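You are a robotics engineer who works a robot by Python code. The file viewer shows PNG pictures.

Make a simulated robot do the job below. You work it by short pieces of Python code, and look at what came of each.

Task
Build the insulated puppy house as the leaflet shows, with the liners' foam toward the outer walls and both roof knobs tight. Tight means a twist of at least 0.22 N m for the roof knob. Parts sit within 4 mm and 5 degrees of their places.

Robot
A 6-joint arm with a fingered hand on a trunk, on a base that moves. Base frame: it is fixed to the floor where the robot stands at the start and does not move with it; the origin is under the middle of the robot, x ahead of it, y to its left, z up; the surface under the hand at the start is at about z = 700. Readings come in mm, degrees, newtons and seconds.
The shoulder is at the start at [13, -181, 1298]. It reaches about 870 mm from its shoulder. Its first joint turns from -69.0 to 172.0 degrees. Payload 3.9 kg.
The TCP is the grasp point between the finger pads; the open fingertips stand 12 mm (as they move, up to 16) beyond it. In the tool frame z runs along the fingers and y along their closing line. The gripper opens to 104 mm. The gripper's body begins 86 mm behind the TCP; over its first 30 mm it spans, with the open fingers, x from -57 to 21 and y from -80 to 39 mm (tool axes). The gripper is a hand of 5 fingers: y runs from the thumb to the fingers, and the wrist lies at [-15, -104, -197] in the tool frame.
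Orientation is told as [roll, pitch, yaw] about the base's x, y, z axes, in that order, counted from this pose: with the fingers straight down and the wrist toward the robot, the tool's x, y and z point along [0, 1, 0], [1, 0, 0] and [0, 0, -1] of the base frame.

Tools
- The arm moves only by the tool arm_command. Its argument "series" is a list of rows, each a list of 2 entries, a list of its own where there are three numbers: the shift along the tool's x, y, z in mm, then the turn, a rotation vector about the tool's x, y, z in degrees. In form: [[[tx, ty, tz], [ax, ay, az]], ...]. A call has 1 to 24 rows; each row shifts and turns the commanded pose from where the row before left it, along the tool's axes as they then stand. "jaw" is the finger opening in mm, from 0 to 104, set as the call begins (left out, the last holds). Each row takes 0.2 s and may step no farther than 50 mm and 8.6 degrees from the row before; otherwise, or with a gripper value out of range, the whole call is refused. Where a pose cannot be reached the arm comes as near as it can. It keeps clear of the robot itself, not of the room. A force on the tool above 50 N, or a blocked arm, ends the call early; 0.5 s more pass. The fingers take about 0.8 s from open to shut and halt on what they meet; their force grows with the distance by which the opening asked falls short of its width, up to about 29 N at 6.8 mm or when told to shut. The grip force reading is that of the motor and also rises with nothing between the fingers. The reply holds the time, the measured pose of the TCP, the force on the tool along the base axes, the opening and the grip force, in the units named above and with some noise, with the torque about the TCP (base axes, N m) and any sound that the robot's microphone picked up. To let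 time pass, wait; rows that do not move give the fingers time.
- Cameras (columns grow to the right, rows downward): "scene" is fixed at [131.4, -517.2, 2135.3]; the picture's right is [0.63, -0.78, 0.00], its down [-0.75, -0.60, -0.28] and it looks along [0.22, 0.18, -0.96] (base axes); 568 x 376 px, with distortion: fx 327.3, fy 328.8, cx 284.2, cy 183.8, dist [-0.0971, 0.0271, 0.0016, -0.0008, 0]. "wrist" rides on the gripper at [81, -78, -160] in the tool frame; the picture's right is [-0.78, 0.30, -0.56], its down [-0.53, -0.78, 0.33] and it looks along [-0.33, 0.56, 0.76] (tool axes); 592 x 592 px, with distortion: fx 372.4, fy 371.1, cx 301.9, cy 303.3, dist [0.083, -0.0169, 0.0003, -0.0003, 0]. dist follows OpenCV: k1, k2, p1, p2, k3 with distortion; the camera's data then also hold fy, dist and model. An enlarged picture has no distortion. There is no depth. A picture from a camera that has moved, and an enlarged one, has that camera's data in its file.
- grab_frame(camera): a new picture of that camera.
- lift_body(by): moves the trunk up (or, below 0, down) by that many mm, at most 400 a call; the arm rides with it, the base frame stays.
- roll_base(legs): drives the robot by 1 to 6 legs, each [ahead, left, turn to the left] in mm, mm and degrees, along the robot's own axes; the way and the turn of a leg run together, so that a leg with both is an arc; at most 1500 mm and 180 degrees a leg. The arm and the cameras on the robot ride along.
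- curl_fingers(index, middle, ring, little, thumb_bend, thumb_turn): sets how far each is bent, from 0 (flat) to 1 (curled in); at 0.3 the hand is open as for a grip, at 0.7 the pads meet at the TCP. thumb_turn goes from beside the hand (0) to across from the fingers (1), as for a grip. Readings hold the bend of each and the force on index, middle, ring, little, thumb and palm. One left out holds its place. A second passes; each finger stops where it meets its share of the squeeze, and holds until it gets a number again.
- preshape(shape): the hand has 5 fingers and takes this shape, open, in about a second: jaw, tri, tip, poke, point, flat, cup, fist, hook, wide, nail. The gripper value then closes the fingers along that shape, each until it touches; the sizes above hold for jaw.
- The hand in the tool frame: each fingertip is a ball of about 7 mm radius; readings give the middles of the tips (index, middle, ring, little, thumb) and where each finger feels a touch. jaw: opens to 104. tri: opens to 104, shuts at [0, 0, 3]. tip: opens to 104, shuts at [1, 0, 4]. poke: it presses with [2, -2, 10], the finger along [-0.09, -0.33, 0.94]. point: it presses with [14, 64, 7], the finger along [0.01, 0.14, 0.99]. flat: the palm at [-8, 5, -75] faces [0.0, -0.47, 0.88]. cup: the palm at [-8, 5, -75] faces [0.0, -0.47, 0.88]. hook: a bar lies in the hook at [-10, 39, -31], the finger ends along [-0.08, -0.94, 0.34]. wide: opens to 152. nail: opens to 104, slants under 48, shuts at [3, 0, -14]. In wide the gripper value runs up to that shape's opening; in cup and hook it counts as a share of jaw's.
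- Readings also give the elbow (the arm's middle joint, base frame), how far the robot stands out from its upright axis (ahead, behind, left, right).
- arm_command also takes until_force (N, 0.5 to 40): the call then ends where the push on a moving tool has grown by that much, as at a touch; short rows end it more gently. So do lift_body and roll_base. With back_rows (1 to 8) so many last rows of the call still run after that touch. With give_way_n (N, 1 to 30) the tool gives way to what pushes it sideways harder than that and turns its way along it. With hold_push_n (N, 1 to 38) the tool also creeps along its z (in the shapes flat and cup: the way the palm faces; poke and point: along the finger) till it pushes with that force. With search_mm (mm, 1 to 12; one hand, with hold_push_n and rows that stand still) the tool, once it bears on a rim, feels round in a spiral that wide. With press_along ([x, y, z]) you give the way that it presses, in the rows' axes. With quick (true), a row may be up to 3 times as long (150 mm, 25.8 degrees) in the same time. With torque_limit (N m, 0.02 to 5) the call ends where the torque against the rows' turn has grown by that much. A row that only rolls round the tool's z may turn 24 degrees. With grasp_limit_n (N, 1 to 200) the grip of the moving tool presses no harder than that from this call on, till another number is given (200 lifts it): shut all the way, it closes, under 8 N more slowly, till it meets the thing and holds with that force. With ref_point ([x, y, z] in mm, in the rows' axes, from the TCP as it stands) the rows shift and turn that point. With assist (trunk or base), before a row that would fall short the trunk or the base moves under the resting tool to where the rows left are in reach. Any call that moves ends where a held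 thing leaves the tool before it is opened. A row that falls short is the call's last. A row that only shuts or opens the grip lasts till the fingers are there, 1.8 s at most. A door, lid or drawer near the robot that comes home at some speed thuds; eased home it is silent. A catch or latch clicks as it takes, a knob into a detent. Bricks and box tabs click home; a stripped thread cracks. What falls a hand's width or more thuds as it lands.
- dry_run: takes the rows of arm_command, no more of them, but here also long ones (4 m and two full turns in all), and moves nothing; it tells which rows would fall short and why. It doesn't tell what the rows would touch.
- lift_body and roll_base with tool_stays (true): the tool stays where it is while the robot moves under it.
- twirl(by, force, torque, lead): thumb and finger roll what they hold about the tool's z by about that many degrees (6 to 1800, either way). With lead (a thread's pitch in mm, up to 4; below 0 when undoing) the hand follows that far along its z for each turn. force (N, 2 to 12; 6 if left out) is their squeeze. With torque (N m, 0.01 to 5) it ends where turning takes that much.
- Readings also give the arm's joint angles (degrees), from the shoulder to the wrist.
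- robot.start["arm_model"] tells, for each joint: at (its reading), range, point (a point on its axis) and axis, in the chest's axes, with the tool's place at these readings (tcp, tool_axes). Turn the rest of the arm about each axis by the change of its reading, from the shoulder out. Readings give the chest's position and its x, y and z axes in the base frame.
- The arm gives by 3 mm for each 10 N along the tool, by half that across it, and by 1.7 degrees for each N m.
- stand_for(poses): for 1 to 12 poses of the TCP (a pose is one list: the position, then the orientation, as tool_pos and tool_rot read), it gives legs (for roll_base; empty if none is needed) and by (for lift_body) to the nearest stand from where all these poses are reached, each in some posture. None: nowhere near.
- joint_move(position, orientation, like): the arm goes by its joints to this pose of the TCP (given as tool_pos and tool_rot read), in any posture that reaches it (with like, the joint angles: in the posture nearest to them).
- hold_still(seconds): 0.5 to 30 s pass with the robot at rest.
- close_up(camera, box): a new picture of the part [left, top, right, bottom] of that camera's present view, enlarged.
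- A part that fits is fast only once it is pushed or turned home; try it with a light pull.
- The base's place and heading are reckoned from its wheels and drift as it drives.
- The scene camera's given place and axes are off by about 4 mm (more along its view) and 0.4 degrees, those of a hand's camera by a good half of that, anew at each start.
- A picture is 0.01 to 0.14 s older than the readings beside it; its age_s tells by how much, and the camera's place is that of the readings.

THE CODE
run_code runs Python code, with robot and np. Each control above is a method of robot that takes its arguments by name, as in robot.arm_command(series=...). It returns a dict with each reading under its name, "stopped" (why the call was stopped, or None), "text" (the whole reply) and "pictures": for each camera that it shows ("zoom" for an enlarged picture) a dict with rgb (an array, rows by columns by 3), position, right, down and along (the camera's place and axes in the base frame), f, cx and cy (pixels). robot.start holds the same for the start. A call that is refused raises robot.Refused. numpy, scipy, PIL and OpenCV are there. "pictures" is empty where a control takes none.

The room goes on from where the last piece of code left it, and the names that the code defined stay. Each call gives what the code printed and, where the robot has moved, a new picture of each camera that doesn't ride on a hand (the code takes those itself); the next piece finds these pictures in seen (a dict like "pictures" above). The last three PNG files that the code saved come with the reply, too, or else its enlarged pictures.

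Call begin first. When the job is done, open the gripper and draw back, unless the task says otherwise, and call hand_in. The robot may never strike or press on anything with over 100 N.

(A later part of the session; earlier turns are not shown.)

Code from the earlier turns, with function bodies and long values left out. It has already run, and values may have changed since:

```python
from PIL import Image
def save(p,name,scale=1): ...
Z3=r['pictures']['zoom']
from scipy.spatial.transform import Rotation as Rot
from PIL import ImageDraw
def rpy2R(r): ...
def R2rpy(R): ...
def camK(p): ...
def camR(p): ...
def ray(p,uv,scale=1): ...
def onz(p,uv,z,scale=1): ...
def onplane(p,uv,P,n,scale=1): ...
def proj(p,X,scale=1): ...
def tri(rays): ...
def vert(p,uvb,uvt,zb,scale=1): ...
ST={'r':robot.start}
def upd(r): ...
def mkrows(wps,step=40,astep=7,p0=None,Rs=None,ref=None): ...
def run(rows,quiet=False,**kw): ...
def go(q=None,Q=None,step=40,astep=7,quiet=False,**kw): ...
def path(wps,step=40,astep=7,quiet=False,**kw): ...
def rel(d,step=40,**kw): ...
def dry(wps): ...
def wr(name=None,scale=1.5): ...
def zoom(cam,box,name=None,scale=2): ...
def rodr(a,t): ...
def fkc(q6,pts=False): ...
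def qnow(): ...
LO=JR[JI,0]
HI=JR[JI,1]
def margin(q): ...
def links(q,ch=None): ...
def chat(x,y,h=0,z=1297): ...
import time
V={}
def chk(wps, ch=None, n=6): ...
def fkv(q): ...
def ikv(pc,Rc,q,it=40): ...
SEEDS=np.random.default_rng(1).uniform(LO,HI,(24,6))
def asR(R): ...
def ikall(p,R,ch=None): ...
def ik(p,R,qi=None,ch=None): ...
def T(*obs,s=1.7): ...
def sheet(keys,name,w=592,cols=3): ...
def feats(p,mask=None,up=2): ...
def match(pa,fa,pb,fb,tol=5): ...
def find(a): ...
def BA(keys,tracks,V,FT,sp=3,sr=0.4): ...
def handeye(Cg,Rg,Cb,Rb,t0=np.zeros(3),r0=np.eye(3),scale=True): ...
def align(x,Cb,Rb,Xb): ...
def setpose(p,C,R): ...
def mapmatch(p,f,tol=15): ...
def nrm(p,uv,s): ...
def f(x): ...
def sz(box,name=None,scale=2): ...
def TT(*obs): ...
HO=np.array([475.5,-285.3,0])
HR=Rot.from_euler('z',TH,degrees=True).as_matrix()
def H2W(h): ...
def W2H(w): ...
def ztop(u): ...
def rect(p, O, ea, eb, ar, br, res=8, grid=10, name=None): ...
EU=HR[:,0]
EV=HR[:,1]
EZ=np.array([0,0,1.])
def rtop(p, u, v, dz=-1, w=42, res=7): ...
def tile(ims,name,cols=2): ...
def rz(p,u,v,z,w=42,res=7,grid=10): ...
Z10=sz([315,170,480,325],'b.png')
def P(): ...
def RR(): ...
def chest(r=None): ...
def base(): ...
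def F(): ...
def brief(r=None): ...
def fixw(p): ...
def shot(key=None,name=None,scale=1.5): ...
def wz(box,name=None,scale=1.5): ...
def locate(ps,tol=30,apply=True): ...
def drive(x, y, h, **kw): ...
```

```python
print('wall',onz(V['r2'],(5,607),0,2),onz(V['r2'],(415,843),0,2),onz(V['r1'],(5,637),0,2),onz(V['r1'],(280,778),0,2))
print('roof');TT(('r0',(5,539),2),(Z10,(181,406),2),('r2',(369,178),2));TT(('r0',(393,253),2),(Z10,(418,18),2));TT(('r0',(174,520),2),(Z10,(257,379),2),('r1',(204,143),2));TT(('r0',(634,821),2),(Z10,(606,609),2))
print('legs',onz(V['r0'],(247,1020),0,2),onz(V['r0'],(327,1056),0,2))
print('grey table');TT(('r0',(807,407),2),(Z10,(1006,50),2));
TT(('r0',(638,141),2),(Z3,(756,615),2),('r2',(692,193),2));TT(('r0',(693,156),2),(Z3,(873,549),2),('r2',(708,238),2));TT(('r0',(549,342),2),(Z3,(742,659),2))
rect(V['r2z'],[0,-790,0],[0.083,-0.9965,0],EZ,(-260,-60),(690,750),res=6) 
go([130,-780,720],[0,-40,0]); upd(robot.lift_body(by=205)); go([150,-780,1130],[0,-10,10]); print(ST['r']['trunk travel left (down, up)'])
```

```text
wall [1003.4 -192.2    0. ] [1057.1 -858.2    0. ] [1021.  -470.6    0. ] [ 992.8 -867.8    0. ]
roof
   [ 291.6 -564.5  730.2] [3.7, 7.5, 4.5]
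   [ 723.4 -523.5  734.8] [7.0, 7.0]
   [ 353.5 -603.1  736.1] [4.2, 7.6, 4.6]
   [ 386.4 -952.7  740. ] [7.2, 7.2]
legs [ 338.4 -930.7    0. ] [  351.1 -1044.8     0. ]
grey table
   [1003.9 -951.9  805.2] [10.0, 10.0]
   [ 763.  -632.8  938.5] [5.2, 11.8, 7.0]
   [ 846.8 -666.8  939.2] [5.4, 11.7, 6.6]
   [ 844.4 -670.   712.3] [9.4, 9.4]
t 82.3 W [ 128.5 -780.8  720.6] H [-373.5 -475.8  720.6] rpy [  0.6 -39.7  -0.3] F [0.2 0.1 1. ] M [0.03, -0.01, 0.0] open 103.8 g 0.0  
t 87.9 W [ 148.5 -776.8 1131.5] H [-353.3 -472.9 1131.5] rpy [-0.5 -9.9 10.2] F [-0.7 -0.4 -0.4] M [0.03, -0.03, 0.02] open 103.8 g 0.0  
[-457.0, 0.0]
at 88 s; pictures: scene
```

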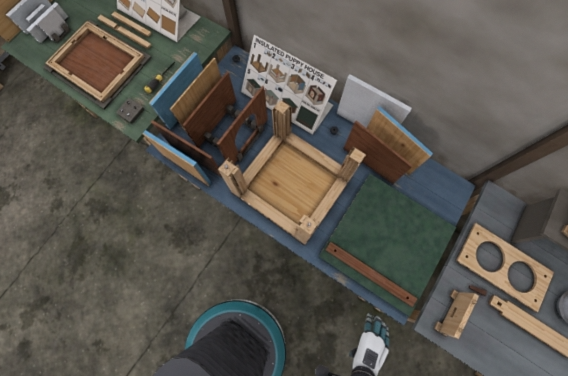

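```python
def box2(a,b,th,z0,z1):
    a=np.array(a,float);b=np.array(b,float);d=b-a;L=np.linalg.norm(d);d/=L
    return (np.r_[(a+b)/2,(z0+z1)/2],np.array([[d[0],-d[1],0],[d[1],d[0],0],[0,0,1]]),np.array([L/2,th/2,(z1-z0)/2]))
def hbox(u0,u1,v0,v1,z0,z1): return (H2W([(u0+u1)/2,(v0+v1)/2,(z0+z1)/2]),HR,np.abs([u1-u0,v1-v0,z1-z0])/2)
OB={}
OB['table']=box2([528,398],[651,-989],718,660,700)
OB['wall']=box2([1000,900],[1170,-1100],200,0,2500)
OB['green']=box2([172,372+400],[881,437+400],796,760,802)
OB['grey']=box2([300,-1040-400],[1005,-965-400],796,760,805)
OB['leaflet']=box2([790,222],[826,-198],170,700,966)
for s,n in ((1,'L'),(-1,'R')):
    OB['postF'+n]=hbox(-190,-142,s*142,s*200,700,1031); OB['ribF'+n]=hbox(-142,-132,s*152,s*200,700,1024); OB['stud'+n]=hbox(-170,-158,s*171,s*181,1020,1058)
    OB['postB'+n]=hbox(190,142,s*142,s*200,700,985); OB['ribB'+n]=hbox(142,132,s*152,s*200,700,985)
    OB['sill'+n]=hbox(-190,190,s*152,s*200,700,749)
OB['sillF']=hbox(-190,-142,-200,200,700,749);OB['sillB']=hbox(190,142,-200,200,700,749)
OB['LB']=box2((320.5,350.5),(621.5,377),20,700,946);OB['floor']=box2((343,220),(623.3,245),6,700,1015)
OB['WB']=box2((336.7,172),(639.8,198),9,700,942);OB['WD']=box2((354,-15),(655,13),9,700,992)
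OB['WF']=box2((265,269),(306,-8.7),9,700,978);OB['LF']=box2((216.6,284.5),(242,5.3),20,700,978)
OB['LR']=box2((875,-400),(863,-680),20,700,978);OB['WR']=box2((768.5,-363),(772.5,-645),9,700,978)
OB['foam']=box2((903.5,-230),(933,-509),20,700,1000);OB['roof']=box2((314,-796),(756,-754),450,700,728)
def bdist(B,X):
    d=np.abs((X-B[0])@B[1])-B[2]; return np.linalg.norm(np.maximum(d,0),axis=-1)+np.minimum(d.max(-1),0)
HANDS=np.array([[-15,-60,-150,48],[-15,-85,-180,45],[-18,-20,-105,42],[-18,5,-80,36],[-35,5,-80,30],[0,5,-80,28],[0,-55,-85,24],[0,-42,-50,16],[81,-78,-160,28],[55,-90,-180,24],[-5,34,-48,14],[-25,34,-48,14],[-42,34,-55,14]],float)
def armsph(q,ch):
    c,C=ch; a,B,L,Ax=fkv(np.array([q])); a=C@a[0]+c;B=C@B[0];L=L[0]@C.T+c;Ax=Ax[0]@C.T
    S=[]
    def seg(p,q,r,n): 
        for t in np.linspace(0,1,n): S.append(np.r_[p+(q-p)*t,r])
    e=L[2]; f0=L[3]-Ax[3]*((L[3]-e)@Ax[3]); w=L[3]+Ax[3]*((L[4]-L[3])@Ax[3])
    seg(L[1],e,50,6); seg(e-Ax[2]*20,e+Ax[2]*20,64,2); seg(f0,L[3],56,3); seg(L[3],w,42,5); seg(w,L[4],50,3); seg(L[4]-Ax[5]*10,L[5]+Ax[5]*20,48,3)
    S=np.array(S); Hn=HANDS.copy(); Hn[:,:3]=HANDS[:,:3]@B.T+a
    return np.vstack([S,Hn])
def clear(S,skip=()):
    best=(1e9,'',0)
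    for n,B in OB.items():
        if n in skip: continue
        d=bdist(B,S[:,:3])-S[:,3]; i=d.argmin()
        if d[i]<best[0]: best=(float(d[i]),n,int(i))
    return best
def drawsph(p,S,name,scale=2):
    im=Image.fromarray(p['rgb'].astype(np.uint8)).resize((int(p['rgb'].shape[1]*scale),int(p['rgb'].shape[0]*scale)),Image.LANCZOS);D=ImageDraw.Draw(im)
    for s in S:
        u,v=proj(p,s[:3],scale)[0]; r=s[3]*p['f']*scale/((s[:3]-p['position'])@p['along']); D.ellipse([u-r,v-r,u+r,v+r],outline=(255,0,0))
    im.save(name)
drive(-150,-400,0)
go([500,-600,1130],[0,-10,30]); locate([shot('k0','b.png',1.5)]); print(base())
z=sz([130,150,430,350]); drawsph(z,armsph(qnow(),chest()),'a.png')
```

```text
t 90.5 W [ 355.1 -628.  1131.4] H [-138.9 -335.7 1131.4] rpy [-0.5 -9.9 10.4] F [-0.2 -0.6 -0.5] M [-0.03, 0.0, 0.0] open 103.8 g 0.1  
base [-152.4 -399.7    0.9] stands out [578.0, 298.0, 284.0, 310.0]
t 91.7 W [ 500.1 -598.5 1131.5] H [   7.4 -314.1 1131.5] rpy [  0.1 -10.   30.1] F [0.3 0.5 0.7] M [0.01, 0.02, -0.02] open 103.8 g 0.1  
matches [157]
shift [  0.2 -12.3] yaw -0.95 sd [1.  1.  1.8] res 0.23 rest [ 0.   0.  -0.4 -1.3 -0.3 -0.8]
[-149.1 -403.3   -0. ]
at 92 s; pictures: scene, b.png, a.png
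```

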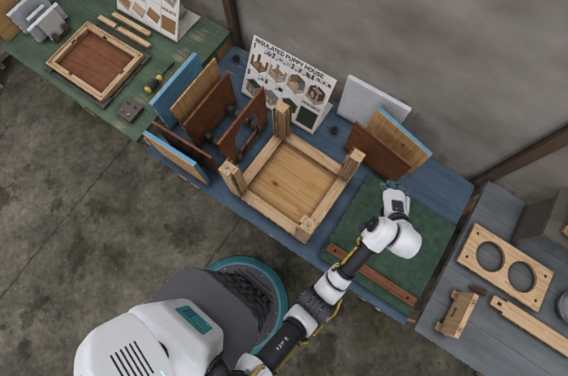

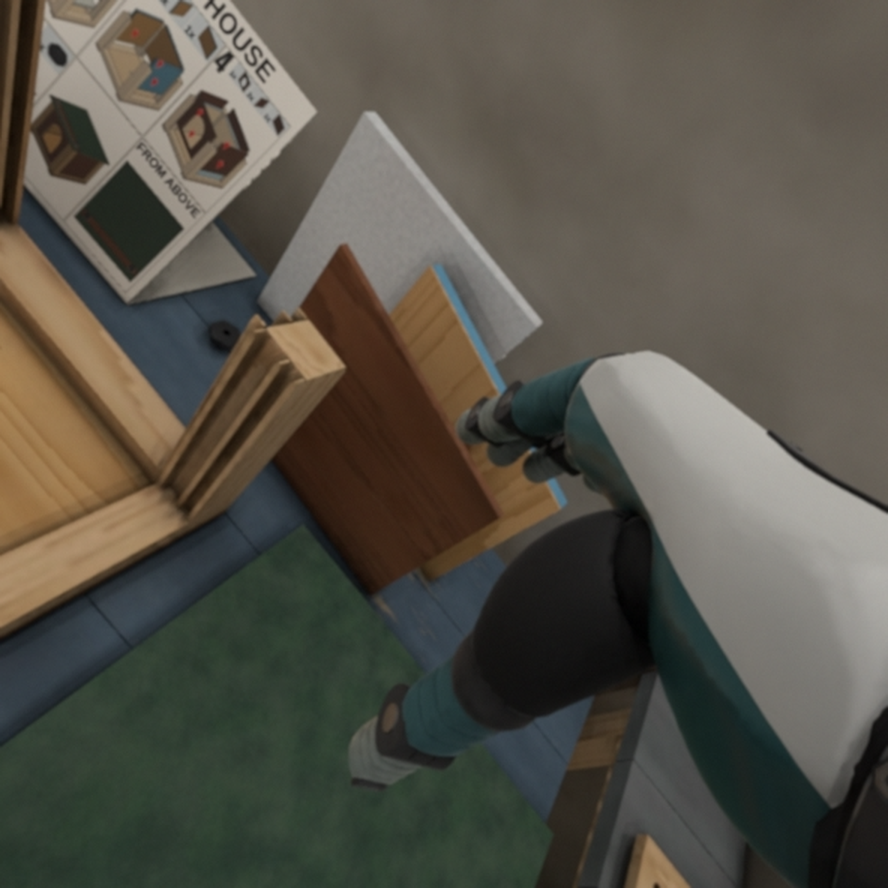

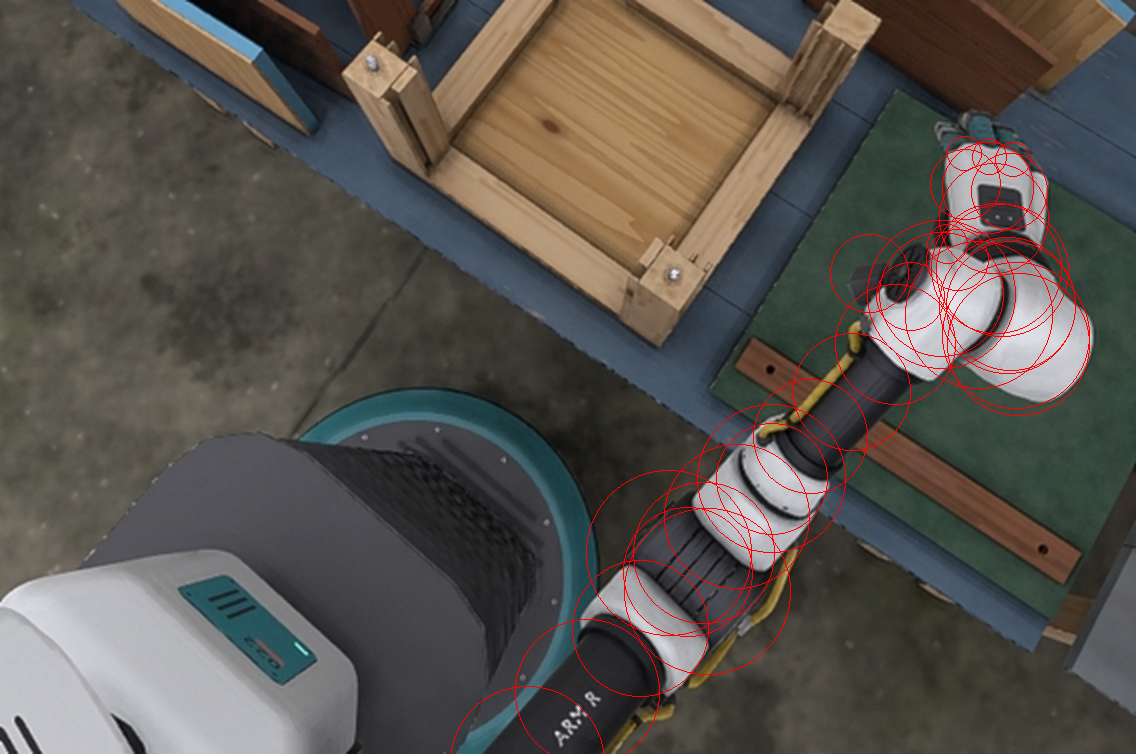

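```python
b=base()
for zz in (1000,1050,1100,1150): print(zz,[ (onz(z,uv,zz,2)-[b[0],b[1],0])[:2] for uv in [(210,437),(262,432),(297,442),(452,580),(487,622),(490,680)]])
for zz in (150,250,300): print(zz,[ (onz(z,uv,zz,2)-[b[0],b[1],0])[:2] for uv in [(410,457),(541,548),(520,630),(420,388),(597,570)]])
COL=np.array([[150,80],[150,-80],[135,130],[135,-130],[85,165],[85,-165],[-200,165],[-200,-165],[-280,100],[-280,-100]],float)
LEGS=[(243,297),(230,412),(355,-930),(368,-1045)]
def chz(x,y,h,dz=0):
    # chest for trunk lowered by dz from the top
    px=np.interp(dz,[0,57,202,402],[-29,-27,3,84]);pz=np.interp(dz,[0,57,202,402],[1352,1297,1152,929]);pt=np.interp(dz,[0,57,202,402],[0,.5,6.1,24])
    Rz=Rot.from_euler('z',h,degrees=True).as_matrix(); return np.array([x,y,0])+Rz@np.array([px,-5,pz]),Rz@Rot.from_euler('y',pt,degrees=True).as_matrix()
def baseclear(x,y,h):
    a=np.radians(h);Pp=COL@np.array([[np.cos(a),np.sin(a)],[-np.sin(a),np.cos(a)]])+[x,y]
    d=min(bdist(OB[n],np.c_[Pp,np.full(len(Pp),zz)]).min() for n,zz in (('table',680),('green',780),('grey',780)))
    return min(d,min(np.hypot(x-l[0],y-l[1]) for l in LEGS)-284-35)
def dense(wps,ds=50,da=10):
    out=[(np.array(wps[0][0],float),asR(wps[0][1]))]
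    for p,R in wps[1:]:
        p=np.array(p,float);R=asR(R);p0,Ra=out[-1];rv=Rot.from_matrix(Ra.T@R).as_rotvec()
        n=max(1,int(np.ceil(np.linalg.norm(p-p0)/ds)),int(np.ceil(np.degrees(np.linalg.norm(rv))/da)))
        for t in np.arange(1,n+1)/n: out.append((p0+(p-p0)*t,Ra@Rot.from_rotvec(rv*t).as_matrix()))
    return out
QS=np.array([[45,10,80,10,-90,0],[20,60,90,70,-70,0],[0,90,90,90,-60,60],[45,10,80,-40,-90,60],[50,40,60,60,-90,-90],[-30,120,90,100,-40,90]],float)
def search(wps,xs=range(-450,120,50),ys=range(-1100,700,50),hs=range(-30,121,15),dzs=(0,),skip=(),top=10,minbc=30,minclear=10,seeds=QS,show=True):
    D=dense(wps); st=[(x,y,h,dz) for x in xs for y in ys for h in hs for dz in dzs if np.hypot(x-D[0][0][0],y-D[0][0][1])<1200 and baseclear(x,y,h)>minbc]
    chs=[chz(*s) for s in st]; c=np.array([a for a,_ in chs]);C=np.array([a for _,a in chs])
    idx=np.repeat(np.arange(len(st)),len(seeds)); q=np.tile(seeds,(len(st),1)); Q=[]; mg=np.full(len(q),999.)
    for k,(p,R) in enumerate(D):
        Ct=C[idx].transpose(0,2,1); q2,e=ikv(np.einsum('nij,nj->ni',Ct,p-c[idx]),Ct@R,q,it=25 if k==0 else 10)
        ok=(e<1)&((np.abs(q2-q).max(1)<35)|(k==0))
        if k==0:
            _,u=np.unique(np.c_[idx,np.round(q2/4)],axis=0,return_index=True); m=np.zeros(len(q),bool);m[u]=True;ok&=m
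        q=q2[ok];idx=idx[ok];Q=[a[ok] for a in Q]+[q]
        mg=np.minimum(mg[ok],np.minimum(np.minimum(q-LO-[0,0,15,0,0,0],HI-q).min(1),np.abs(q[:,4])-5))
        if not len(q): print('none past',k,len(D),p); return []
    res=[]
    for i in np.argsort(-mg)[:400]:
        cl=min(clear(armsph(a[i],chs[idx[i]])[:22],skip) for a in Q[::2]+Q[-1:])
        if cl[0]>minclear: res.append((st[idx[i]],round(mg[i]),round(cl[0]),cl[1],Q[0][i].round(),Q[-1][i].round()))
        if len(res)>=top: break
    if show:
        for r in res: print(r)
    return res
t=time.time()
r=search([([918,-370,975],[0,0,6]),([918,-370,1275],[0,0,6])],xs=range(0,121,20),ys=range(-800,0,50)); print(time.time()-t)
r=search([([918,-370,975],[0,-15,6]),([918,-370,1275],[0,-15,6])],xs=range(0,121,20),ys=range(-800,0,50)); print(time.time()-t)
```

```text
1000 [array([ 89.9, 177.6]), array([123.2, 143.2]), array([136.8, 111.9]), array([135.5, -76.8]), array([ 128.4, -123.6]), array([  94. , -155.9])]
1050 [array([ 98.6, 164.7]), array([130.4, 131.8]), array([143.4, 101.9]), array([142.1, -78.5]), array([ 135.3, -123.2]), array([ 102.4, -154.1])]
1100 [array([107.2, 151.8]), array([137.5, 120.4]), array([150. ,  91.9]), array([148.7, -80.1]), array([ 142.2, -122.8]), array([ 110.9, -152.2])]
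1150 [array([115.8, 138.9]), array([144.7, 109.1]), array([156.5,  81.9]), array([155.3, -81.8]), array([ 149.2, -122.4]), array([ 119.3, -150.4])]
150 [array([121.8, 124.2]), array([ 146.6, -127.4]), array([  33.6, -177.9]), array([213.9, 182.7]), array([ 176.2, -216.4])]
250 [array([130. , 112.2]), array([ 153.6, -126.7]), array([  46.3, -174.6]), array([217.5, 167.7]), array([ 181.7, -211.3])]
300 [array([134.2, 106.1]), array([ 157.1, -126.4]), array([  52.7, -173. ]), array([219.3, 160.3]), array([ 184.5, -208.7])]
none past 2 7 [ 918. -370. 1075.]
0.37035608291625977
((20, -400, 60, 0), 19, 72, 'LR', array([ 35.,  45.,  36.,   9., -34.,  34.]), array([ 59.,  54.,  57.,  12., -74.,  19.]))
((0, -300, 60, 0), 7, 72, 'LR', array([ 37.,  52.,  24.,  29., -27.,  14.]), array([ 54.,  65.,  52.,  26., -69.,  13.]))
((20, -550, 75, 0), 6, 72, 'LR', array([ 38.,  48.,  23.,  -1., -32.,  49.]), array([ 59.,  59.,  51.,   6., -73.,  28.]))
((20, -450, 60, 0), 5, 72, 'LR', array([ 47.,  39.,  22.,  -2., -30.,  35.]), array([ 66.,  46.,  50.,   3., -72.,  19.]))
((40, -600, 75, 0), 5, 72, 'LR', array([ 43.,  43.,  22., -10., -34.,  54.]), array([ 63.,  52.,  49.,  -2., -74.,  29.]))
((60, -700, 90, 0), 3, 71, 'WR', array([ 35.,  51.,  20.,  -6., -37.,  64.]), array([ 53.,  65.,  50.,   3., -76.,  39.]))
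((0, -350, 60, 0), -3, 73, 'LR', array([ 48.,  47.,  14.,  18., -24.,  16.]), array([ 62.,  58.,  49.,  16., -70.,  13.]))
0.806645393371582
at 92 s; pictures: none, as the robot has not moved
```

```python
COL=np.array([[155,85],[155,-85],[148,122],[148,-122],[118,150],[118,-150],[50,172],[50,-172],[-200,165],[-200,-165],[-280,100],[-280,-100]],float)
for pt in (0,-6):
  print('pitch',pt)
  r=search([([918,-370,1040],[0,pt,6]),([918,-370,975],[0,pt,6]),([918,-370,1100],[0,pt,6])],xs=range(0,141,10),ys=range(-800,0,25),hs=range(30,121,10),dzs=(0,100,200),top=5,minbc=20)
  r=search([([918,-370,1040],[0,pt,6]),([918,-370,975],[0,pt,6]),([918,-370,1275],[0,pt,6])],xs=range(0,141,10),ys=range(-800,0,25),hs=range(30,121,10),dzs=(0,50,100),top=5,minbc=20)
def Rlay(beta): # tool z points toward +v, beta below level; y down
    b=np.radians(beta); z=EV*np.cos(b)-EZ*np.sin(b); y=-EV*np.sin(b)-EZ*np.cos(b); return np.array([np.cross(y,z),y,z]).T
def lay(al,L=280): a=np.radians(al); return H2W([0,145-L*np.cos(a),725+L*np.sin(a)])
for a0 in (85,65,50):
  print('lay from',a0)
  wps=[(lay(a0)+[0,0,300],Rlay(a0))]+[(lay(a),Rlay(max(a,25))) for a in np.linspace(a0,10,8)]
  r=search(wps,dzs=(0,100),top=6)
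```

```text
pitch 0
((50, -575, 80, 200), 38, 75, 'foam', array([ -0., 100.,  62.,  73., -65.,  53.]), array([ -6., 109.,  56.,  86., -64.,  49.]))
((50, -550, 80, 100), 36, 75, 'foam', array([ 11.,  80.,  61.,  49., -67.,  50.]), array([ 31.,  76.,  58.,  39., -79.,  40.]))
((30, -425, 70, 100), 36, 75, 'foam', array([ 27.,  72.,  56.,  42., -69.,  33.]), array([ 43.,  70.,  54.,  34., -78.,  26.]))
((30, -450, 70, 200), 35, 57, 'studR', array([ -6., 104.,  62.,  83., -57.,  45.]), array([-10., 112.,  55.,  95., -59.,  39.]))
((20, -425, 70, 200), 33, 53, 'studR', array([ -4., 102.,  58.,  84., -57.,  40.]), array([-10., 112.,  50.,  98., -58.,  33.]))
((50, -550, 80, 100), 19, 75, 'foam', array([ -9.,  91.,  63.,  65., -57.,  58.]), array([-24., 122.,  36., 111., -65.,  33.]))
((50, -625, 90, 50), 19, 75, 'foam', array([  8.,  76.,  48.,  47., -61.,  51.]), array([-23., 113.,  36.,  99., -64.,  40.]))
((50, -550, 80, 0), 16, 75, 'foam', array([ 21.,  64.,  48.,  33., -61.,  44.]), array([ 71.,  62.,  40.,   5., -85.,  20.]))
((30, -400, 70, 0), 15, 75, 'foam', array([ 19.,  66.,  48.,  41., -57.,  32.]), array([ 72.,  63.,  40.,  11., -84.,  10.]))
((40, -525, 80, 0), 13, 75, 'foam', array([ 16.,  67.,  47.,  38., -58.,  43.]), array([ 72.,  64.,  39.,   7., -84.,  18.]))
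pitch -6
((30, -450, 70, 100), 43, 75, 'foam', array([ 17.,  74.,  64.,  41., -63.,  44.]), array([ 29.,  73.,  63.,  37., -72.,  37.]))
((50, -575, 80, 100), 41, 75, 'foam', array([ 11.,  77.,  65.,  40., -66.,  56.]), array([ 24.,  76.,  64.,  36., -74.,  48.]))
((30, -575, 80, 200), 41, 75, 'foam', array([  1.,  97.,  62.,  64., -61.,  56.]), array([ -4., 106.,  58.,  77., -61.,  52.]))
((20, -425, 70, 100), 40, 75, 'foam', array([  9.,  79.,  62.,  48., -58.,  45.]), array([ 23.,  78.,  62.,  45., -68.,  38.]))
((50, -600, 80, 200), 40, 75, 'foam', array([  0.,  98.,  67.,  63., -63.,  61.]), array([ -3., 107.,  64.,  74., -63.,  58.]))
((30, -425, 70, 50), 37, 75, 'foam', array([  7.,  73.,  62.,  42., -55.,  47.]), array([ -9., 110.,  59.,  84., -58.,  43.]))
((40, -550, 80, 50), 33, 75, 'foam', array([  8.,  73.,  59.,  37., -59.,  55.]), array([-10., 109.,  57.,  80., -61.,  51.]))
((30, -425, 70, 0), 26, 75, 'foam', array([ 12.,  66.,  56.,  35., -52.,  43.]), array([ 54.,  67.,  55.,  22., -82.,  21.]))
((50, -575, 80, 100), 25, 75, 'foam', array([-14.,  92.,  68.,  57., -53.,  70.]), array([-14., 118.,  52.,  92., -62.,  48.]))
((30, -450, 70, 50), 24, 75, 'foam', array([ 20.,  66.,  58.,  33., -60.,  41.]), array([ 80.,  57.,  41.,   1., -83.,  11.]))
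lay from 85
none past 14 21 [ 478.9 -347.8  912.9]
lay from 65
none past 10 14 [ 480.3 -373.5  879.8]
lay from 50
((-150, -300, 45, 100), 11, 17, 'ribFR', array([ -5., 136.,  93., 138., -79., 133.]), array([ -9.,  60.,  74.,  93., -61., 105.]))
((-200, -750, 90, 100), 2, 23, 'ribFR', array([-36., 133.,  36., 147., -92., 141.]), array([-17.,  66.,  65.,  97., -40., 137.]))
at 92 s; pictures: none, as the robot has not moved
```

```python
QS2=np.vstack([QS,SEEDS[:14]])
def Ry(g): return Rot.from_euler('y',g,degrees=True).as_matrix()
for al in (85,65,50,35,20,10):
    print('alpha',al)
    r=search([(lay(al),Rlay(max(al,25)))],dzs=(0,),top=4,seeds=QS2,xs=range(-450,120,75),ys=range(-1200,700,75),hs=range(-60,151,30))
```

```text
alpha 85
((-150, 375, 30, 0), 30, 113, 'studL', array([  7.,  65.,  60.,  33., -85.,  93.]), array([  7.,  65.,  60.,  33., -85.,  93.]))
((-300, 75, 60, 0), 26, 115, 'studL', array([-11.,  76.,  61.,  55., -89., 121.]), array([-11.,  76.,  61.,  55., -89., 121.]))
((-75, -150, 60, 0), 23, 120, 'studL', array([-43., 114.,  98., -86.,  74., -17.]), array([-43., 114.,  98., -86.,  74., -17.]))
((-150, 150, 0, 0), 22, 87, 'studL', array([ 54.,  -1.,  40., -32., -92.,  85.]), array([ 54.,  -1.,  40., -32., -92.,  85.]))
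alpha 65
((-300, -75, 60, 0), 32, 143, 'studL', array([ -4.,  74.,  55.,  68., -83., 114.]), array([ -4.,  74.,  55.,  68., -83., 114.]))
((-300, -450, 90, 0), 32, 141, 'studL', array([-11.,  78.,  53.,  79., -83., 140.]), array([-11.,  78.,  53.,  79., -83., 140.]))
((0, -300, 60, 0), 31, 152, 'postFL', array([ -22.,   83.,  112., -107.,   84.,  -10.]), array([ -22.,   83.,  112., -107.,   84.,  -10.]))
((-150, 225, 30, 0), 29, 99, 'studL', array([ 17.,  63.,  52.,  47., -86.,  84.]), array([ 17.,  63.,  52.,  47., -86.,  84.]))
alpha 50
((-75, 0, 30, 0), 46, 102, 'ribFR', array([-20.,  77.,  68., -91.,  67., -88.]), array([-20.,  77.,  68., -91.,  67., -88.]))
((-75, -675, 90, 0), 44, 102, 'ribFR', array([ -12.,   72.,   75., -103.,   71.,  -18.]), array([ -12.,   72.,   75., -103.,   71.,  -18.]))
((0, -675, 90, 0), 42, 102, 'ribFR', array([ -13.,   70.,   89., -109.,   73.,   -4.]), array([ -13.,   70.,   89., -109.,   73.,   -4.]))
((-150, -375, 60, 0), 41, 102, 'ribFR', array([ -10.,   70.,   76., -105.,   74.,  -47.]), array([ -10.,   70.,   76., -105.,   74.,  -47.]))
alpha 35
((-225, -375, 60, 0), 50, 36, 'studR', array([ -6.,  61.,  68.,  81., -64., 122.]), array([ -6.,  61.,  68.,  81., -64., 122.]))
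((-75, -525, 60, 0), 50, 69, 'ribFR', array([  -6.,   52.,   81., -114.,   65.,  -45.]), array([  -6.,   52.,   81., -114.,   65.,  -45.]))
((0, -225, 30, 0), 49, 69, 'ribFR', array([ -15.,   57.,   85., -103.,   66.,  -74.]), array([ -15.,   57.,   85., -103.,   66.,  -74.]))
((-150, -450, 60, 0), 49, 69, 'ribFR', array([ -9.,  60.,  66., -97.,  60., -63.]), array([ -9.,  60.,  66., -97.,  60., -63.]))
alpha 20
((0, -300, 30, 0), 50, 70, 'ribFR', array([  -8.,   42.,   70., -104.,   65.,  -90.]), array([  -8.,   42.,   70., -104.,   65.,  -90.]))
((0, -225, 30, 0), 50, 13, 'postFR', array([-16.,  48.,  89.,  76., -63., 106.]), array([-16.,  48.,  89.,  76., -63., 106.]))
((0, -375, 30, 0), 47, 70, 'ribFR', array([  -1.,   33.,   73., -116.,   68.,  -83.]), array([  -1.,   33.,   73., -116.,   68.,  -83.]))
((-150, -525, 60, 0), 47, 22, 'ribFR', array([ -0.,  43.,  72.,  68., -59., 125.]), array([ -0.,  43.,  72.,  68., -59., 125.]))
alpha 10
((0, -375, 30, 0), 44, 73, 'ribFR', array([   1.,   30.,   61., -115.,   64.,  -92.]), array([   1.,   30.,   61., -115.,   64.,  -92.]))
((-150, -450, 60, 0), 44, 27, 'ribFR', array([ -5.,  46.,  61.,  82., -53., 108.]), array([ -5.,  46.,  61.,  82., -53., 108.]))
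((0, -375, 30, 0), 43, 14, 'ribFR', array([ -1.,  22.,  83.,  50., -72., 108.]), array([ -1.,  22.,  83.,  50., -72., 108.]))
((0, -600, 60, 0), 43, 73, 'ribFR', array([  -8.,   33.,   70., -116.,   48.,  -60.]), array([  -8.,   33.,   70., -116.,   48.,  -60.]))
at 92 s; pictures: none, as the robot has not moved
```

```python
QF=np.array([[-20,80,80,-100,70,-20],[-10,60,70,-110,65,-80],[20,60,60,-140,60,-130],[0,90,60,-110,60,-120],[20,60,60,-140,60,140],[30,50,60,140,60,140]],float)
for a0,up in ((80,100),(65,100),(65,200),(50,200)):
  print('lay from',a0,up)
  wps=[(lay(a0)+[0,0,up],Rlay(a0))]+[(lay(a),Rlay(max(a,25))) for a in np.linspace(a0,10,8)]
  r=search(wps,dzs=(0,100),top=5,seeds=QF,xs=range(-300,120,40),ys=range(-900,300,50),hs=range(0,121,10))
print('pick')
for pt in (0,-6):
  r=search([([918,-370,1040],[0,pt,6]),([918,-370,975],[0,pt,6]),([918,-370,1275],[0,pt,6])],xs=range(0,141,10),ys=range(-800,0,25),hs=range(30,121,10),dzs=(0,50,100),top=5,minbc=20,seeds=QF)
  r=search([([918,-370,1040],[0,pt,6]),([918,-370,975],[0,pt,6]),([918,-370,1100],[0,pt,6])],xs=range(0,141,10),ys=range(-800,0,25),hs=range(30,121,10),dzs=(100,200),top=3,minbc=20,seeds=QF)
```

```text
lay from 80 100
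none past 11 13 [ 481.9 -403.2  820.8]
lay from 65 100
((-180, -650, 90, 0), 3, 69, 'ribFR', array([  45.,   61.,   43., -149.,  112.,  -47.]), array([ -11.,   48.,   22.,  -56.,   46., -101.]))
((-60, -800, 100, 0), 2, 69, 'ribFR', array([  55.,   53.,   38., -159.,  113.,  -36.]), array([-22.,  48.,  50., -74.,  28., -62.]))
((-140, -700, 90, 0), 1, 69, 'ribFR', array([  52.,   53.,   42., -158.,  114.,  -44.]), array([-14.,  48.,  36., -66.,  39., -86.]))
((-100, -400, 50, 100), 0, 69, 'ribFR', array([-35., 147.,  86., -41.,  65., -41.]), array([-19.,  59.,  70., -80.,  51., -82.]))
lay from 65 200
((-60, -500, 70, 0), 6, 69, 'ribFR', array([-28., 130.,  89., -54.,  74., -22.]), array([-31.,  48.,  64., -72.,  33., -85.]))
((-60, -700, 80, 100), 1, 69, 'ribFR', array([-42., 146.,  50., -31.,  91., -34.]), array([-26.,  62.,  79., -91.,  34., -40.]))
((-100, -600, 70, 100), 0, 69, 'ribFR', array([-37., 147.,  59., -33.,  87., -39.]), array([-24.,  61.,  74., -82.,  39., -59.]))
lay from 50 200
((-20, -450, 60, 0), 27, 69, 'ribFR', array([ -0.,  91., 110., -88.,  87., -13.]), array([-29.,  46.,  70., -84.,  37., -82.]))
((-20, -450, 60, 0), 26, 69, 'ribFR', array([  2.,  89., 110., -90.,  89., -13.]), array([-29.,  46.,  70., -84.,  37., -82.]))
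((-100, -400, 50, 100), 24, 69, 'ribFR', array([-11., 122.,  93., -56.,  73., -41.]), array([-19.,  59.,  70., -80.,  51., -82.]))
((20, -450, 60, 0), 24, 69, 'ribFR', array([  1.,  90., 118., -89.,  88.,  -5.]), array([-34.,  45.,  77., -89.,  33., -76.]))
((-100, -600, 70, 100), 20, 69, 'ribFR', array([-17., 124.,  83., -53.,  72., -30.]), array([-24.,  61.,  74., -82.,  39., -59.]))
pick
((40, -500, 80, 0), -3, 75, 'foam', array([  12.,   77.,   29., -118.,   49., -160.]), array([ -12.,  105.,   27.,  -82.,   62., -164.]))
((50, -550, 80, 100), 14, 75, 'foam', array([ -29.,  101.,   36.,  -75.,   46., -151.]), array([ -19.,  103.,   35.,  -81.,   54., -154.]))
((40, -525, 80, 100), 13, 75, 'foam', array([ -23.,   97.,   34.,  -80.,   47., -156.]), array([ -12.,  100.,   33.,  -86.,   55., -158.]))
((50, -575, 80, 100), 10, 75, 'foam', array([  40.,   75.,   36., -142.,   67., -158.]), array([  53.,   75.,   37., -151.,   75., -162.]))
((50, -550, 80, 0), 11, 75, 'foam', array([  12.,   75.,   40., -132.,   49., -145.]), array([  53.,   80.,   45., -152.,   79., -161.]))
((40, -550, 80, 0), 4, 75, 'foam', array([  19.,   73.,   34., -135.,   48., -150.]), array([  60.,   77.,   41., -158.,   78., -165.]))
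((50, -575, 80, 100), 3, 75, 'foam', array([ -29.,  102.,   42.,  -86.,   41., -139.]), array([ -24.,  118.,   20.,  -66.,   63., -163.]))
((50, -575, 80, 0), 3, 75, 'foam', array([  23.,   71.,   37., -141.,   51., -147.]), array([  62.,   74.,   43., -161.,   80., -163.]))
((40, -550, 80, 100), 1, 75, 'foam', array([ -18.,   97.,   41.,  -94.,   44., -143.]), array([ -22.,  116.,   18.,  -67.,   63., -166.]))
((50, -575, 80, 100), 21, 75, 'foam', array([  21.,   81.,   45., -132.,   61., -146.]), array([  33.,   82.,   46., -138.,   69., -151.]))
((50, -600, 80, 200), 19, 75, 'foam', array([ -10.,  106.,   41.,  -90.,   54., -145.]), array([ -12.,  112.,   36.,  -83.,   58., -151.]))
((40, -550, 80, 100), 18, 75, 'foam', array([ -18.,   97.,   41.,  -94.,   44., -143.]), array([  -5.,   98.,   41., -101.,   53., -147.]))
at 92 s; pictures: none, as the robot has not moved
```

```python
QA=np.vstack([QF,QS,[[-30,120,95,-70,75,-20],[-30,120,95,110,-75,150]]])
for g in (0,-12,-22):
 for a0 in (90,78):
  Rg=lambda b: Rlay(b)@Ry(-g)
  print('gamma',g,'from',a0,'z axis',(Rg(90)[:,2]@HR).round(2).tolist())
  wps=[(lay(a0)+H2W([0,-40,40])-HO,Rg(a0))]+[(lay(a),Rg(max(a,30))) for a in np.linspace(a0,10,10)]
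  r=search(wps,dzs=(0,),top=3,seeds=QA,xs=range(-260,120,40),ys=range(-800,200,50),hs=range(0,101,10))
```

```text
gamma 0 from 90 z axis [0.0, 0.0, -1.0]
none past 10 12 [ 482.  -405.   815.6]
gamma 0 from 78 z axis [0.0, 0.0, -1.0]
gamma -12 from 90 z axis [0.21, 0.0, -0.98]
gamma -12 from 78 z axis [0.21, 0.0, -0.98]
gamma -22 from 90 z axis [0.37, 0.0, -0.93]
gamma -22 from 78 z axis [0.37, 0.0, -0.93]
at 92 s; pictures: none, as the robot has not moved
```

```python
def trace(wps,ch,q,skip=(),ds=50,da=10,allsph=False):
    for p,R in dense(wps,ds,da):
        q,e=ik(p,R,np.array(q,float),ch); S=armsph(q,ch); cl=clear(S if allsph else S[:22],skip)
        print(W2H(p),R2rpy(R).round(),q.round(),'m %.0f e %.0f'%(margin(q),e),'cl %.0f %s %d'%cl)
    return q
for b in ((-20,-450,60),(-100,-150,30),(-150,-50,30)):
  print(b); trace([(lay(a),Rlay(max(a,30))) for a in (10,30,50,70,90)],chz(*b),[-29,46,70,-84,37,-82],ds=100,da=20)
```

```text
(-20, -450, 60)
[   0.  -130.7  773.6] [  0.  60. -87.] [-28.  48.  72. -94.  39. -70.] m 38 e 0 cl 71 ribFR 21
[ -0.  -97.5 865. ] [  0.  60. -87.] [-37.  66.  91. -93.  35. -48.] m 29 e 0 cl 69 ribFR 21
[ -0.  -66.2 902.2] [  0.  50. -87.] [ -25.   68.   98. -109.   56.  -28.] m 41 e 0 cl 71 ribFR 21
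[ -0.  -35.  939.5] [  0.  40. -87.] [  -7.   58.  101. -121.   86.  -24.] m 29 e 0 cl 102 ribFR 21
[  0.   49.2 988.1] [  0.  20. -87.] [  26.   29.   93. -162.  115.  -38.] m 0 e 117 cl -19 studR 6
[   0.  145. 1005.] [  0.   0. -87.] [  50.    9.   72. -164.  115.  -47.] m 0 e 320 cl 106 postFR 7
(-100, -150, 30)
[   0.  -130.7  773.6] [  0.  60. -87.] [  35.   45.    2. -112.   65. -139.] m 0 e 243 cl -5 studR 12
[ -0.  -97.5 865. ] [  0.  60. -87.] [   9.   51.   42. -101.   75. -108.] m 40 e 0 cl 23 postFR 13
[ -0.  -66.2 902.2] [  0.  50. -87.] [   6.   54.   63. -111.   79.  -88.] m 36 e 0 cl 35 studR 12
[ -0.  -35.  939.5] [  0.  40. -87.] [  10.   53.   76. -125.   91.  -74.] m 24 e 0 cl 40 studR 10
[  0.   49.2 988.1] [  0.  20. -87.] [  26.   34.   89. -164.  115.  -72.] m 0 e 45 cl 39 postFR 8
[   0.  145. 1005.] [  0.   0. -87.] [  34.    8.  108. -164.  115.  -86.] m 0 e 393 cl 50 postFL 8
(-150, -50, 30)
[   0.  -130.7  773.6] [  0.  60. -87.] [  50.   51.    2. -117.   58. -154.] m 0 e 290 cl 69 studR 13
[ -0.  -97.5 865. ] [  0.  60. -87.] [  50.   54.    2. -124.   70. -142.] m 0 e 156 cl 73 studR 13
[ -0.  -66.2 902.2] [  0.  50. -87.] [  25.   55.   29. -118.   80. -114.] m 27 e 0 cl 28 studR 13
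[ -0.  -35.  939.5] [  0.  40. -87.] [  18.   57.   53. -124.   86.  -94.] m 29 e 0 cl 72 studR 12
[  0.   49.2 988.1] [  0.  20. -87.] [  27.   46.   76. -155.  110.  -79.] m 5 e 0 cl 108 postFR 9
[   0.  145. 1005.] [  0.   0. -87.] [  36.   23.   90. -164.  115.  -86.] m 0 e 258 cl 59 postFL 9
at 92 s; pictures: none, as the robot has not moved
```

```python
QU=np.array([[-5,70,65,70,-75,115],[-10,90,80,100,-70,130],[0,50,70,60,-70,110],[10,70,60,50,-85,100]],float)
for seeds,nm in ((QU,'unflipped'),(QF,'flipped')):
 for a0 in (55,65):
  print(nm,a0)
  wps=[(lay(a0)+H2W([0,-40,90])-HO,Rlay(a0))]+[(lay(a),Rlay(max(a,30))) for a in np.linspace(a0,10,8)]+[(lay(10)-EV*60,Rlay(30))]
  r=search(wps,dzs=(0,),top=5,seeds=seeds,xs=range(-300,120,20),ys=range(-800,0,25),hs=range(20,111,10),minclear=0)
```

```text
unflipped 55
((-180, -400, 60, 0), 14, 12, 'postFR', array([ -5.,  78., 100.,  77., -89., 157.]), array([ -2.,  51.,  41.,  90., -58.,  91.]))
((-200, -500, 70, 0), 13, 16, 'ribFR', array([  2.,  73.,  92.,  73., -94., 159.]), array([ -6.,  53.,  43.,  94., -52.,  99.]))
((-200, -700, 90, 0), 12, 18, 'ribFR', array([ 13.,  69.,  72.,  65., -98., 160.]), array([-12.,  54.,  43.,  98., -44., 115.]))
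((-220, -575, 80, 0), 12, 18, 'ribFR', array([ -8.,  84.,  83.,  84., -83., 160.]), array([ -2.,  53.,  30.,  99., -52.,  96.]))
((-180, -725, 90, 0), 12, 21, 'ribFR', array([  20.,   62.,   72.,   57., -103.,  160.]), array([-15.,  54.,  52.,  91., -41., 126.]))
unflipped 65
((-220, -525, 80, 0), 3, 23, 'ribFR', array([  15.,   68.,   79.,   61., -112.,  155.]), array([ -2.,  54.,  21., 106., -55.,  85.]))
((-160, -475, 70, 0), 3, 23, 'ribFR', array([-36., 120.,  98., 112., -62., 167.]), array([-26.,  57.,  62., 101., -41., 107.]))
((-220, -625, 90, 0), 2, 24, 'ribFR', array([  25.,   65.,   64.,   51., -113.,  152.]), array([-12.,  56.,  29., 113., -48.,  96.]))
flipped 55
((-100, -700, 90, 0), 24, 69, 'ribFR', array([-10.,  86.,  74., -92.,  81., -19.]), array([-34.,  52.,  56., -65.,  29., -73.]))
((-140, -600, 80, 0), 24, 69, 'ribFR', array([-10.,  86.,  76., -92.,  81., -27.]), array([-27.,  51.,  47., -64.,  39., -88.]))
((-120, -700, 90, 0), 24, 69, 'ribFR', array([ -4.,  82.,  70., -97.,  85., -23.]), array([-30.,  52.,  50., -63.,  33., -78.]))
((-100, -800, 100, 0), 22, 69, 'ribFR', array([   6.,   77.,   58., -105.,   90.,  -24.]), array([-30.,  52.,  49., -64.,  30., -69.]))
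((-80, -800, 100, 0), 22, 69, 'ribFR', array([   2.,   78.,   63., -102.,   89.,  -19.]), array([-33.,  52.,  54., -67.,  27., -63.]))
flipped 65
((-100, -275, 50, 0), 10, 58, 'postFR', array([-28., 110.,  95., -81.,  71., -35.]), array([ -12.,   50.,   28.,  -72.,   59., -122.]))
((40, -575, 80, 0), 8, 55, 'ribBR', array([-35., 123., 104., -66.,  60.,   2.]), array([-52.,  51.,  85., -94.,  16., -47.]))
((0, -500, 70, 0), 8, 69, 'ribFR', array([-35., 124., 104., -67.,  59.,  -6.]), array([-48.,  51.,  78., -74.,  23., -76.]))
((-80, -400, 60, 0), 8, 69, 'ribFR', array([-34., 119.,  96., -71.,  64., -24.]), array([ -32.,   52.,   55.,  -65.,   42., -101.]))
((-120, -375, 60, 0), 8, 69, 'ribFR', array([-32., 113.,  89., -74.,  69., -31.]), array([ -23.,   51.,   40.,  -64.,   50., -110.]))
at 92 s; pictures: none, as the robot has not moved
```

```python
go([450,-640,1180],[0,-15,10])
drive(-480,-550,0)
drive(-480,-550,80)
b=base(); ch=chz(45,-550,80)
for p,R in (([800,-400,1200],[0,-6,6]),([850,-370,1130],[0,-3,6]),([918,-370,1040],[0,-3,6]),([918,-370,980],[0,-3,6])):
    print(p,[q.round() for q in ikall(p,R,ch)])
print(qnow(),P())
```

```text
t 92.9 W [ 449.4 -641.7 1178.9] H [ -45.5 -354.4 1178.9] rpy [  0.1 -15.3   9.7] F [ 0.2 -0.1 -0.9] M [-0.01, 0.01, 0.01] open 103.8 g 0.1  
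t 96.0 W [ 118.4 -786.7 1177.7] H [-384.  -481.1 1177.7] rpy [  0.1 -15.3  10. ] F [ 0.   0.  -0.2] M [-0.01, -0.03, -0.01] open 103.8 g 0.1  
base [-481.  -551.3   -0.2] stands out [671.0, 299.0, 284.0, 317.0]
t 100.1 W [-134.    -7.3 1177.6] H [-593.4  310.9 1177.6] rpy [  0.1 -15.2  89. ] F [-0.6  0.2 -0.4] M [-0.01, -0.01, 0.01] open 103.8 g 0.1  
base [-483.1 -548.6   78.8] stands out [671.0, 306.0, 289.0, 317.0]
[800, -400, 1200] []
[850, -370, 1130] []
[918, -370, 1040] [array([-61., 107.,  58.,  83., -23.,  81.]), array([ 17.,  65.,  50.,  32., -58.,  48.]), array([  23.,   72.,   32., -135.,   51., -154.])]
[918, -370, 980] [array([ 25.,  57.,  38.,  24., -50.,  43.])]
[ 39.3   6.6 105.3  14.3 -92.4  -4.1] [-134.    -7.3 1177.6]
at 100 s; pictures: scene
```

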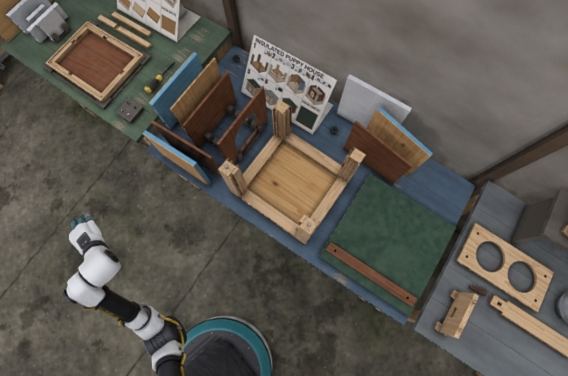

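```python
pk=np.array([918,-370,0.])
for b,dz in (((50,-550,80),100),((50,-575,80),100),((50,-560,83),120)):
    print(b,dz,baseclear(*b)); q=trace([(pk+[0,0,1060],[0,-4,6]),(pk+[0,0,978],[0,-4,6])],chz(*b,dz),[0,90,45,-110,55,-150],ds=100)
    q=trace([(pk+[0,0,1170],[0,-4,6])],chz(*b,dz),q); q=trace([(pk+[0,0,1280],[0,-4,6])],chz(*b,0),q)
print('carry')
q=trace([([750,-440,1280],[0,-4,6]),([700,-330,1280],Rot.from_euler('z',45,degrees=True).as_matrix()@Rlay(70)),(H2W([100,-40,1250]),Rlay(58)),(H2W([0,-50,1100]),Rlay(55)),(lay(55),Rlay(55))],chz(-118,-620,80),q,ds=80,da=15)
```

```text
(50, -550, 80) 100 21.7874993920816
[ 437.2 -108.7 1060. ] [ 0. -4.  6.] [   1.   92.   43. -109.   55. -146.] m 26 e 0 cl 109 wall 21
[ 437.2 -108.7  978. ] [ 0. -4.  6.] [   8.   81.   42. -122.   52. -146.] m 26 e 0 cl 78 foam 21
[ 437.2 -108.7 1170. ] [ 0. -4.  6.] [  -6.  105.   38.  -93.   60. -152.] m 20 e 0 cl 110 wall 21
[ 437.2 -108.7 1280. ] [ 0. -4.  6.] [ -16.  108.   34.  -83.   58. -154.] m 18 e 0 cl 110 wall 21
(50, -575, 80) 100 23.995848035475376
[ 437.2 -108.7 1060. ] [ 0. -4.  6.] [  31.   80.   43. -137.   66. -151.] m 21 e 0 cl 110 wall 21
[ 437.2 -108.7  978. ] [ 0. -4.  6.] [  23.   75.   39. -135.   56. -149.] m 23 e 0 cl 78 foam 21
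[ 437.2 -108.7 1170. ] [ 0. -4.  6.] [  63.   75.   42. -159.   81. -164.] m 5 e 0 cl 110 wall 21
[ 437.2 -108.7 1280. ] [ 0. -4.  6.] [  69.   72.   40. -164.   81. -167.] m 0 e 20 cl 112 wall 21
(50, -560, 83) 120 23.102981910218034
[ 437.2 -108.7 1060. ] [ 0. -4.  6.] [  -3.   98.   43. -104.   56. -143.] m 29 e 50 cl 116 wall 21
[ 437.2 -108.7  978. ] [ 0. -4.  6.] [ -12.   91.   42. -102.   47. -141.] m 31 e 30 cl 80 foam 21
[ 437.2 -108.7 1170. ] [ 0. -4.  6.] [   8.  102.   37. -104.   66. -154.] m 18 e 0 cl 110 wall 21
[ 437.2 -108.7 1280. ] [ 0. -4.  6.] [  -6.  105.   35.  -94.   61. -153.] m 19 e 0 cl 110 wall 21
carry
[ 265.6 -169.5 1280. ] [ 0. -4.  6.] [ -16.  108.   34.  -83.   58. -154.] m 18 e 0 cl 283 wall 21
[ 254.7 -141.3 1280. ] [ 2.  2. -6.] [ -39.  116.   22.  -61.   64. -147.] m 20 e 0 cl 282 wall 21
[ 243.7 -113.2 1280. ] [  3.   8. -18.] [ -54.  121.   10.  -47.   73. -141.] m 8 e 78 cl 291 wall 21
[ 232.7  -85.  1280. ] [  2.  14. -29.] [ -38.  124.   32.  -60.   71. -120.] m 23 e 72 cl 336 wall 21
[ 221.7  -56.9 1280. ] [ -0.  20. -42.] [ -41.  127.   32.  -53.   76. -111.] m 20 e 97 cl 344 studR 2
[ 191.3  -52.7 1272.5] [  1.  23. -53.] [-42. 127.  32. -51.  81. -99.] m 20 e 65 cl 343 studR 2
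[ 160.9  -48.4 1265. ] [  1.  26. -64.] [-43. 126.  32. -48.  86. -85.] m 21 e 29 cl 341 studR 2
[ 130.4  -44.2 1257.5] [  1.  29. -75.] [-48. 125.  26. -41.  93. -72.] m 18 e 0 cl 330 studR 3
[ 100.  -40. 1250.] [  0.  32. -87.] [-35. 121.  43. -48.  89. -51.] m 26 e 0 cl 345 studR 2
[  66.7  -43.3 1200. ] [  0.  33. -87.] [-26. 115.  59. -58.  82. -41.] m 32 e 0 cl 324 studR 21
[  33.3  -46.7 1150. ] [  0.  34. -87.] [-22. 108.  71. -67.  78. -32.] m 37 e 0 cl 264 studR 21
[  -0.  -50. 1100.] [  0.  35. -87.] [-20. 101.  80. -76.  75. -24.] m 40 e 0 cl 205 studR 21
[   0.   -32.8 1027.2] [  0.  35. -87.] [-45. 113.  76. -57.  54. -29.] m 21 e 0 cl 159 postFR 21
[ -0.  -15.6 954.4] [  0.  35. -87.] [-66. 122.  70. -36.  40. -40.] m 0 e 0 cl 126 postFR 21
at 100 s; pictures: none, as the robot has not moved
```

```python
def sig(q):
    a,B,L,Ax=fkv(np.atleast_2d(q)); w=L[:,4]
    J=np.concatenate([np.cross(Ax,w[:,None]-L),300*Ax],2); return np.linalg.svd(J,compute_uv=False)[:,-1]
def search(wps,xs=range(-450,120,50),ys=range(-1100,700,50),hs=range(-30,121,15),dzs=(0,),skip=(),top=5,minbc=25,minclear=10,seeds=QS,show=True,ncl=300,wcl=0.6,ws=0.4,ds=50):
    D=dense(wps,ds); st=[(x,y,h,dz) for x in xs for y in ys for h in hs for dz in dzs if np.hypot(x-D[0][0][0],y-D[0][0][1])<1200 and baseclear(x,y,h)>minbc]
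    chs=[chz(*s) for s in st]; c=np.array([a for a,_ in chs]);C=np.array([a for _,a in chs])
    idx=np.repeat(np.arange(len(st)),len(seeds)); q=np.tile(seeds,(len(st),1)); Q=[]; mg=np.full(len(q),999.); sg=mg.copy()
    for k,(p,R) in enumerate(D):
        Ct=C[idx].transpose(0,2,1); q2,e=ikv(np.einsum('nij,nj->ni',Ct,p-c[idx]),Ct@R,q,it=25 if k==0 else 10)
        ok=(e<1)&((np.abs(q2-q).max(1)<35)|(k==0))
        if k==0:
            w=np.where(ok)[0]; _,u=np.unique(np.c_[idx,np.round(q2/6)][w],axis=0,return_index=True); ok=np.zeros(len(q),bool);ok[w[u]]=True
        q=q2[ok];idx=idx[ok];Q=[a[ok] for a in Q]+[q]
        if not len(q): print('none past',k,len(D),p); return []
        mg=np.minimum(mg[ok],np.minimum(q-LO,HI-q).min(1)); sg=np.minimum(sg[ok],sig(q))
    res=[]; sc=np.minimum(mg,ws*sg)
    for i in np.argsort(-sc)[:ncl]:
        cl=min(clear(armsph(a[i],chs[idx[i]])[:22],skip) for a in Q[::2]+Q[-1:])
        if cl[0]>minclear: res.append((round(min(sc[i],wcl*cl[0]),1),st[idx[i]],'m%d s%d cl%d'%(mg[i],sg[i],cl[0]),cl[1],Q[0][i].round(),Q[-1][i].round()))
    res.sort(key=lambda r:-r[0]); res=res[:top]
    if show:
        for r in res: print(*r)
    return res
print(sig(np.array([[45,9,81,9,-90,0],[12,66,56,35,-52,43],[54,67,55,22,-82,21],[-16,108,34,-83,58,-154],[-10,86,74,-92,81,-19],[20,62,72,57,-103,160.]])))
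for seeds,nm in ((QU,'unflipped'),(QF,'flipped')):
 for g,du in ((0,0),(0,25),(-10,25),(10,0)):
  if nm=='flipped' and du and g==0: continue
  print(nm,g,du); a0=55; Rg=lambda b: Rlay(b)@Ry(-g)
  wps=[(lay(a0)+H2W([du,-40,90])-HO,Rg(a0))]+[(lay(a)+EU*du,Rg(max(a,30))) for a in np.linspace(a0,10,6)]+[(lay(10)-EV*50+EU*du,Rg(30))]
  r=search(wps,top=3,seeds=seeds,xs=range(-300,120,30),ys=range(-900,0,40),hs=range(20,111,10),minclear=0)
```

```text
[136.8  41.5  34.1  35.4  13.9  52. ]
unflipped 0 0
10.4 (-210, -500, 70, 0) m13 s26 cl17 ribFR [  6.  70.  89.  69. -98. 156.] [  2.  51.  35.  90. -55.  96.]
9.5 (-180, -420, 60, 0) m9 s45 cl15 ribFR [   7.   66.   98.   66. -102.  154.] [ -1.  50.  46.  86. -57.  97.]
9.5 (-210, -620, 80, 0) m11 s23 cl16 ribFR [  18.   62.   77.   58. -104.  155.] [ -2.  51.  40.  90. -50. 108.]
unflipped 0 25
14.0 (-180, -500, 70, 0) m13 s35 cl31 studR [  5.  71.  90.  70. -97. 157.] [ -2.  52.  41.  91. -54.  99.]
11.2 (-180, -620, 80, 0) m11 s33 cl38 ribFR [  17.   62.   79.   59. -104.  156.] [ -5.  52.  44.  90. -49. 111.]
9.2 (-150, -740, 90, 0) m9 s36 cl41 ribFR [  27.   58.   68.   50. -106.  158.] [-10.  52.  51.  85. -43. 129.]
unflipped -10 25
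4.5 (0, -780, 60, 0) m7 s27 cl7 ribFR [  53.   -6.   57.  -12. -108.  154.] [ 13.   7.  68.  15. -59. 149.]
4.4 (-150, -740, 80, 0) m7 s37 cl7 ribFR [  43.   36.   63.   19. -107.  154.] [  2.  41.  57.  55. -45. 146.]
4.1 (-180, -660, 80, 0) m8 s56 cl6 ribFR [  25.   52.   78.   40. -106.  160.] [ -8.  48.  57.  71. -40. 138.]
unflipped 10 0
12.2 (-150, -700, 90, 0) m12 s39 cl55 ribFR [  8.  73.  77.  79. -99. 160.] [-16.  55.  52. 101. -48. 113.]
10.3 (-150, -500, 70, 0) m10 s25 cl40 studR [ -4.  80.  97.  87. -92. 157.] [-13.  53.  54.  95. -57. 100.]
9.6 (-180, -580, 80, 0) m14 s23 cl47 ribFR [ -4.  81.  84.  88. -90. 155.] [ -6.  53.  38.  99. -58.  96.]
flipped 0 0
21.6 (0, -900, 110, 0) m21 s55 cl61 ribBR [  11.   74.   60. -110.   93.  -12.] [-31.  53.  58. -86.  24. -35.]
20.4 (-120, -620, 80, 0) m20 s51 cl68 ribFR [   3.   76.   78. -105.   92.  -25.] [-26.  51.  52. -72.  37. -80.]
20.1 (-150, -620, 80, 0) m20 s61 cl68 ribFR [   8.   73.   71. -110.   94.  -31.] [-19.  50.  42. -71.  42. -86.]
flipped -10 25
23.5 (-150, -620, 80, 0) m23 s63 cl62 ribFR [   8.   73.   73. -116.   91.  -24.] [-20.  50.  44. -74.  33. -76.]
22.3 (-150, -420, 60, 0) m24 s55 cl62 ribFR [   2.   75.   85. -112.   88.  -32.] [ -11.   49.   36.  -75.   45. -100.]
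22.2 (-120, -340, 50, 0) m22 s63 cl54 studR [   4.   73.   92. -115.   90.  -36.] [  -8.   48.   36.  -80.   49. -105.]
flipped 10 0
18.8 (-120, -700, 90, 0) m18 s48 cl68 ribBR [   7.   75.   60. -101.   95.  -38.] [-20.  51.  37. -64.  48. -90.]
17.3 (0, -900, 110, 0) m19 s43 cl53 ribBR [  15.   72.   51. -106.   96.  -25.] [-28.  51.  51. -67.  33. -62.]
17.0 (-60, -620, 80, 0) m16 s47 cl64 ribBR [  0.  76.  83. -97.  93. -26.] [-30.  51.  59. -72.  41. -82.]
at 100 s; pictures: none, as the robot has not moved
```

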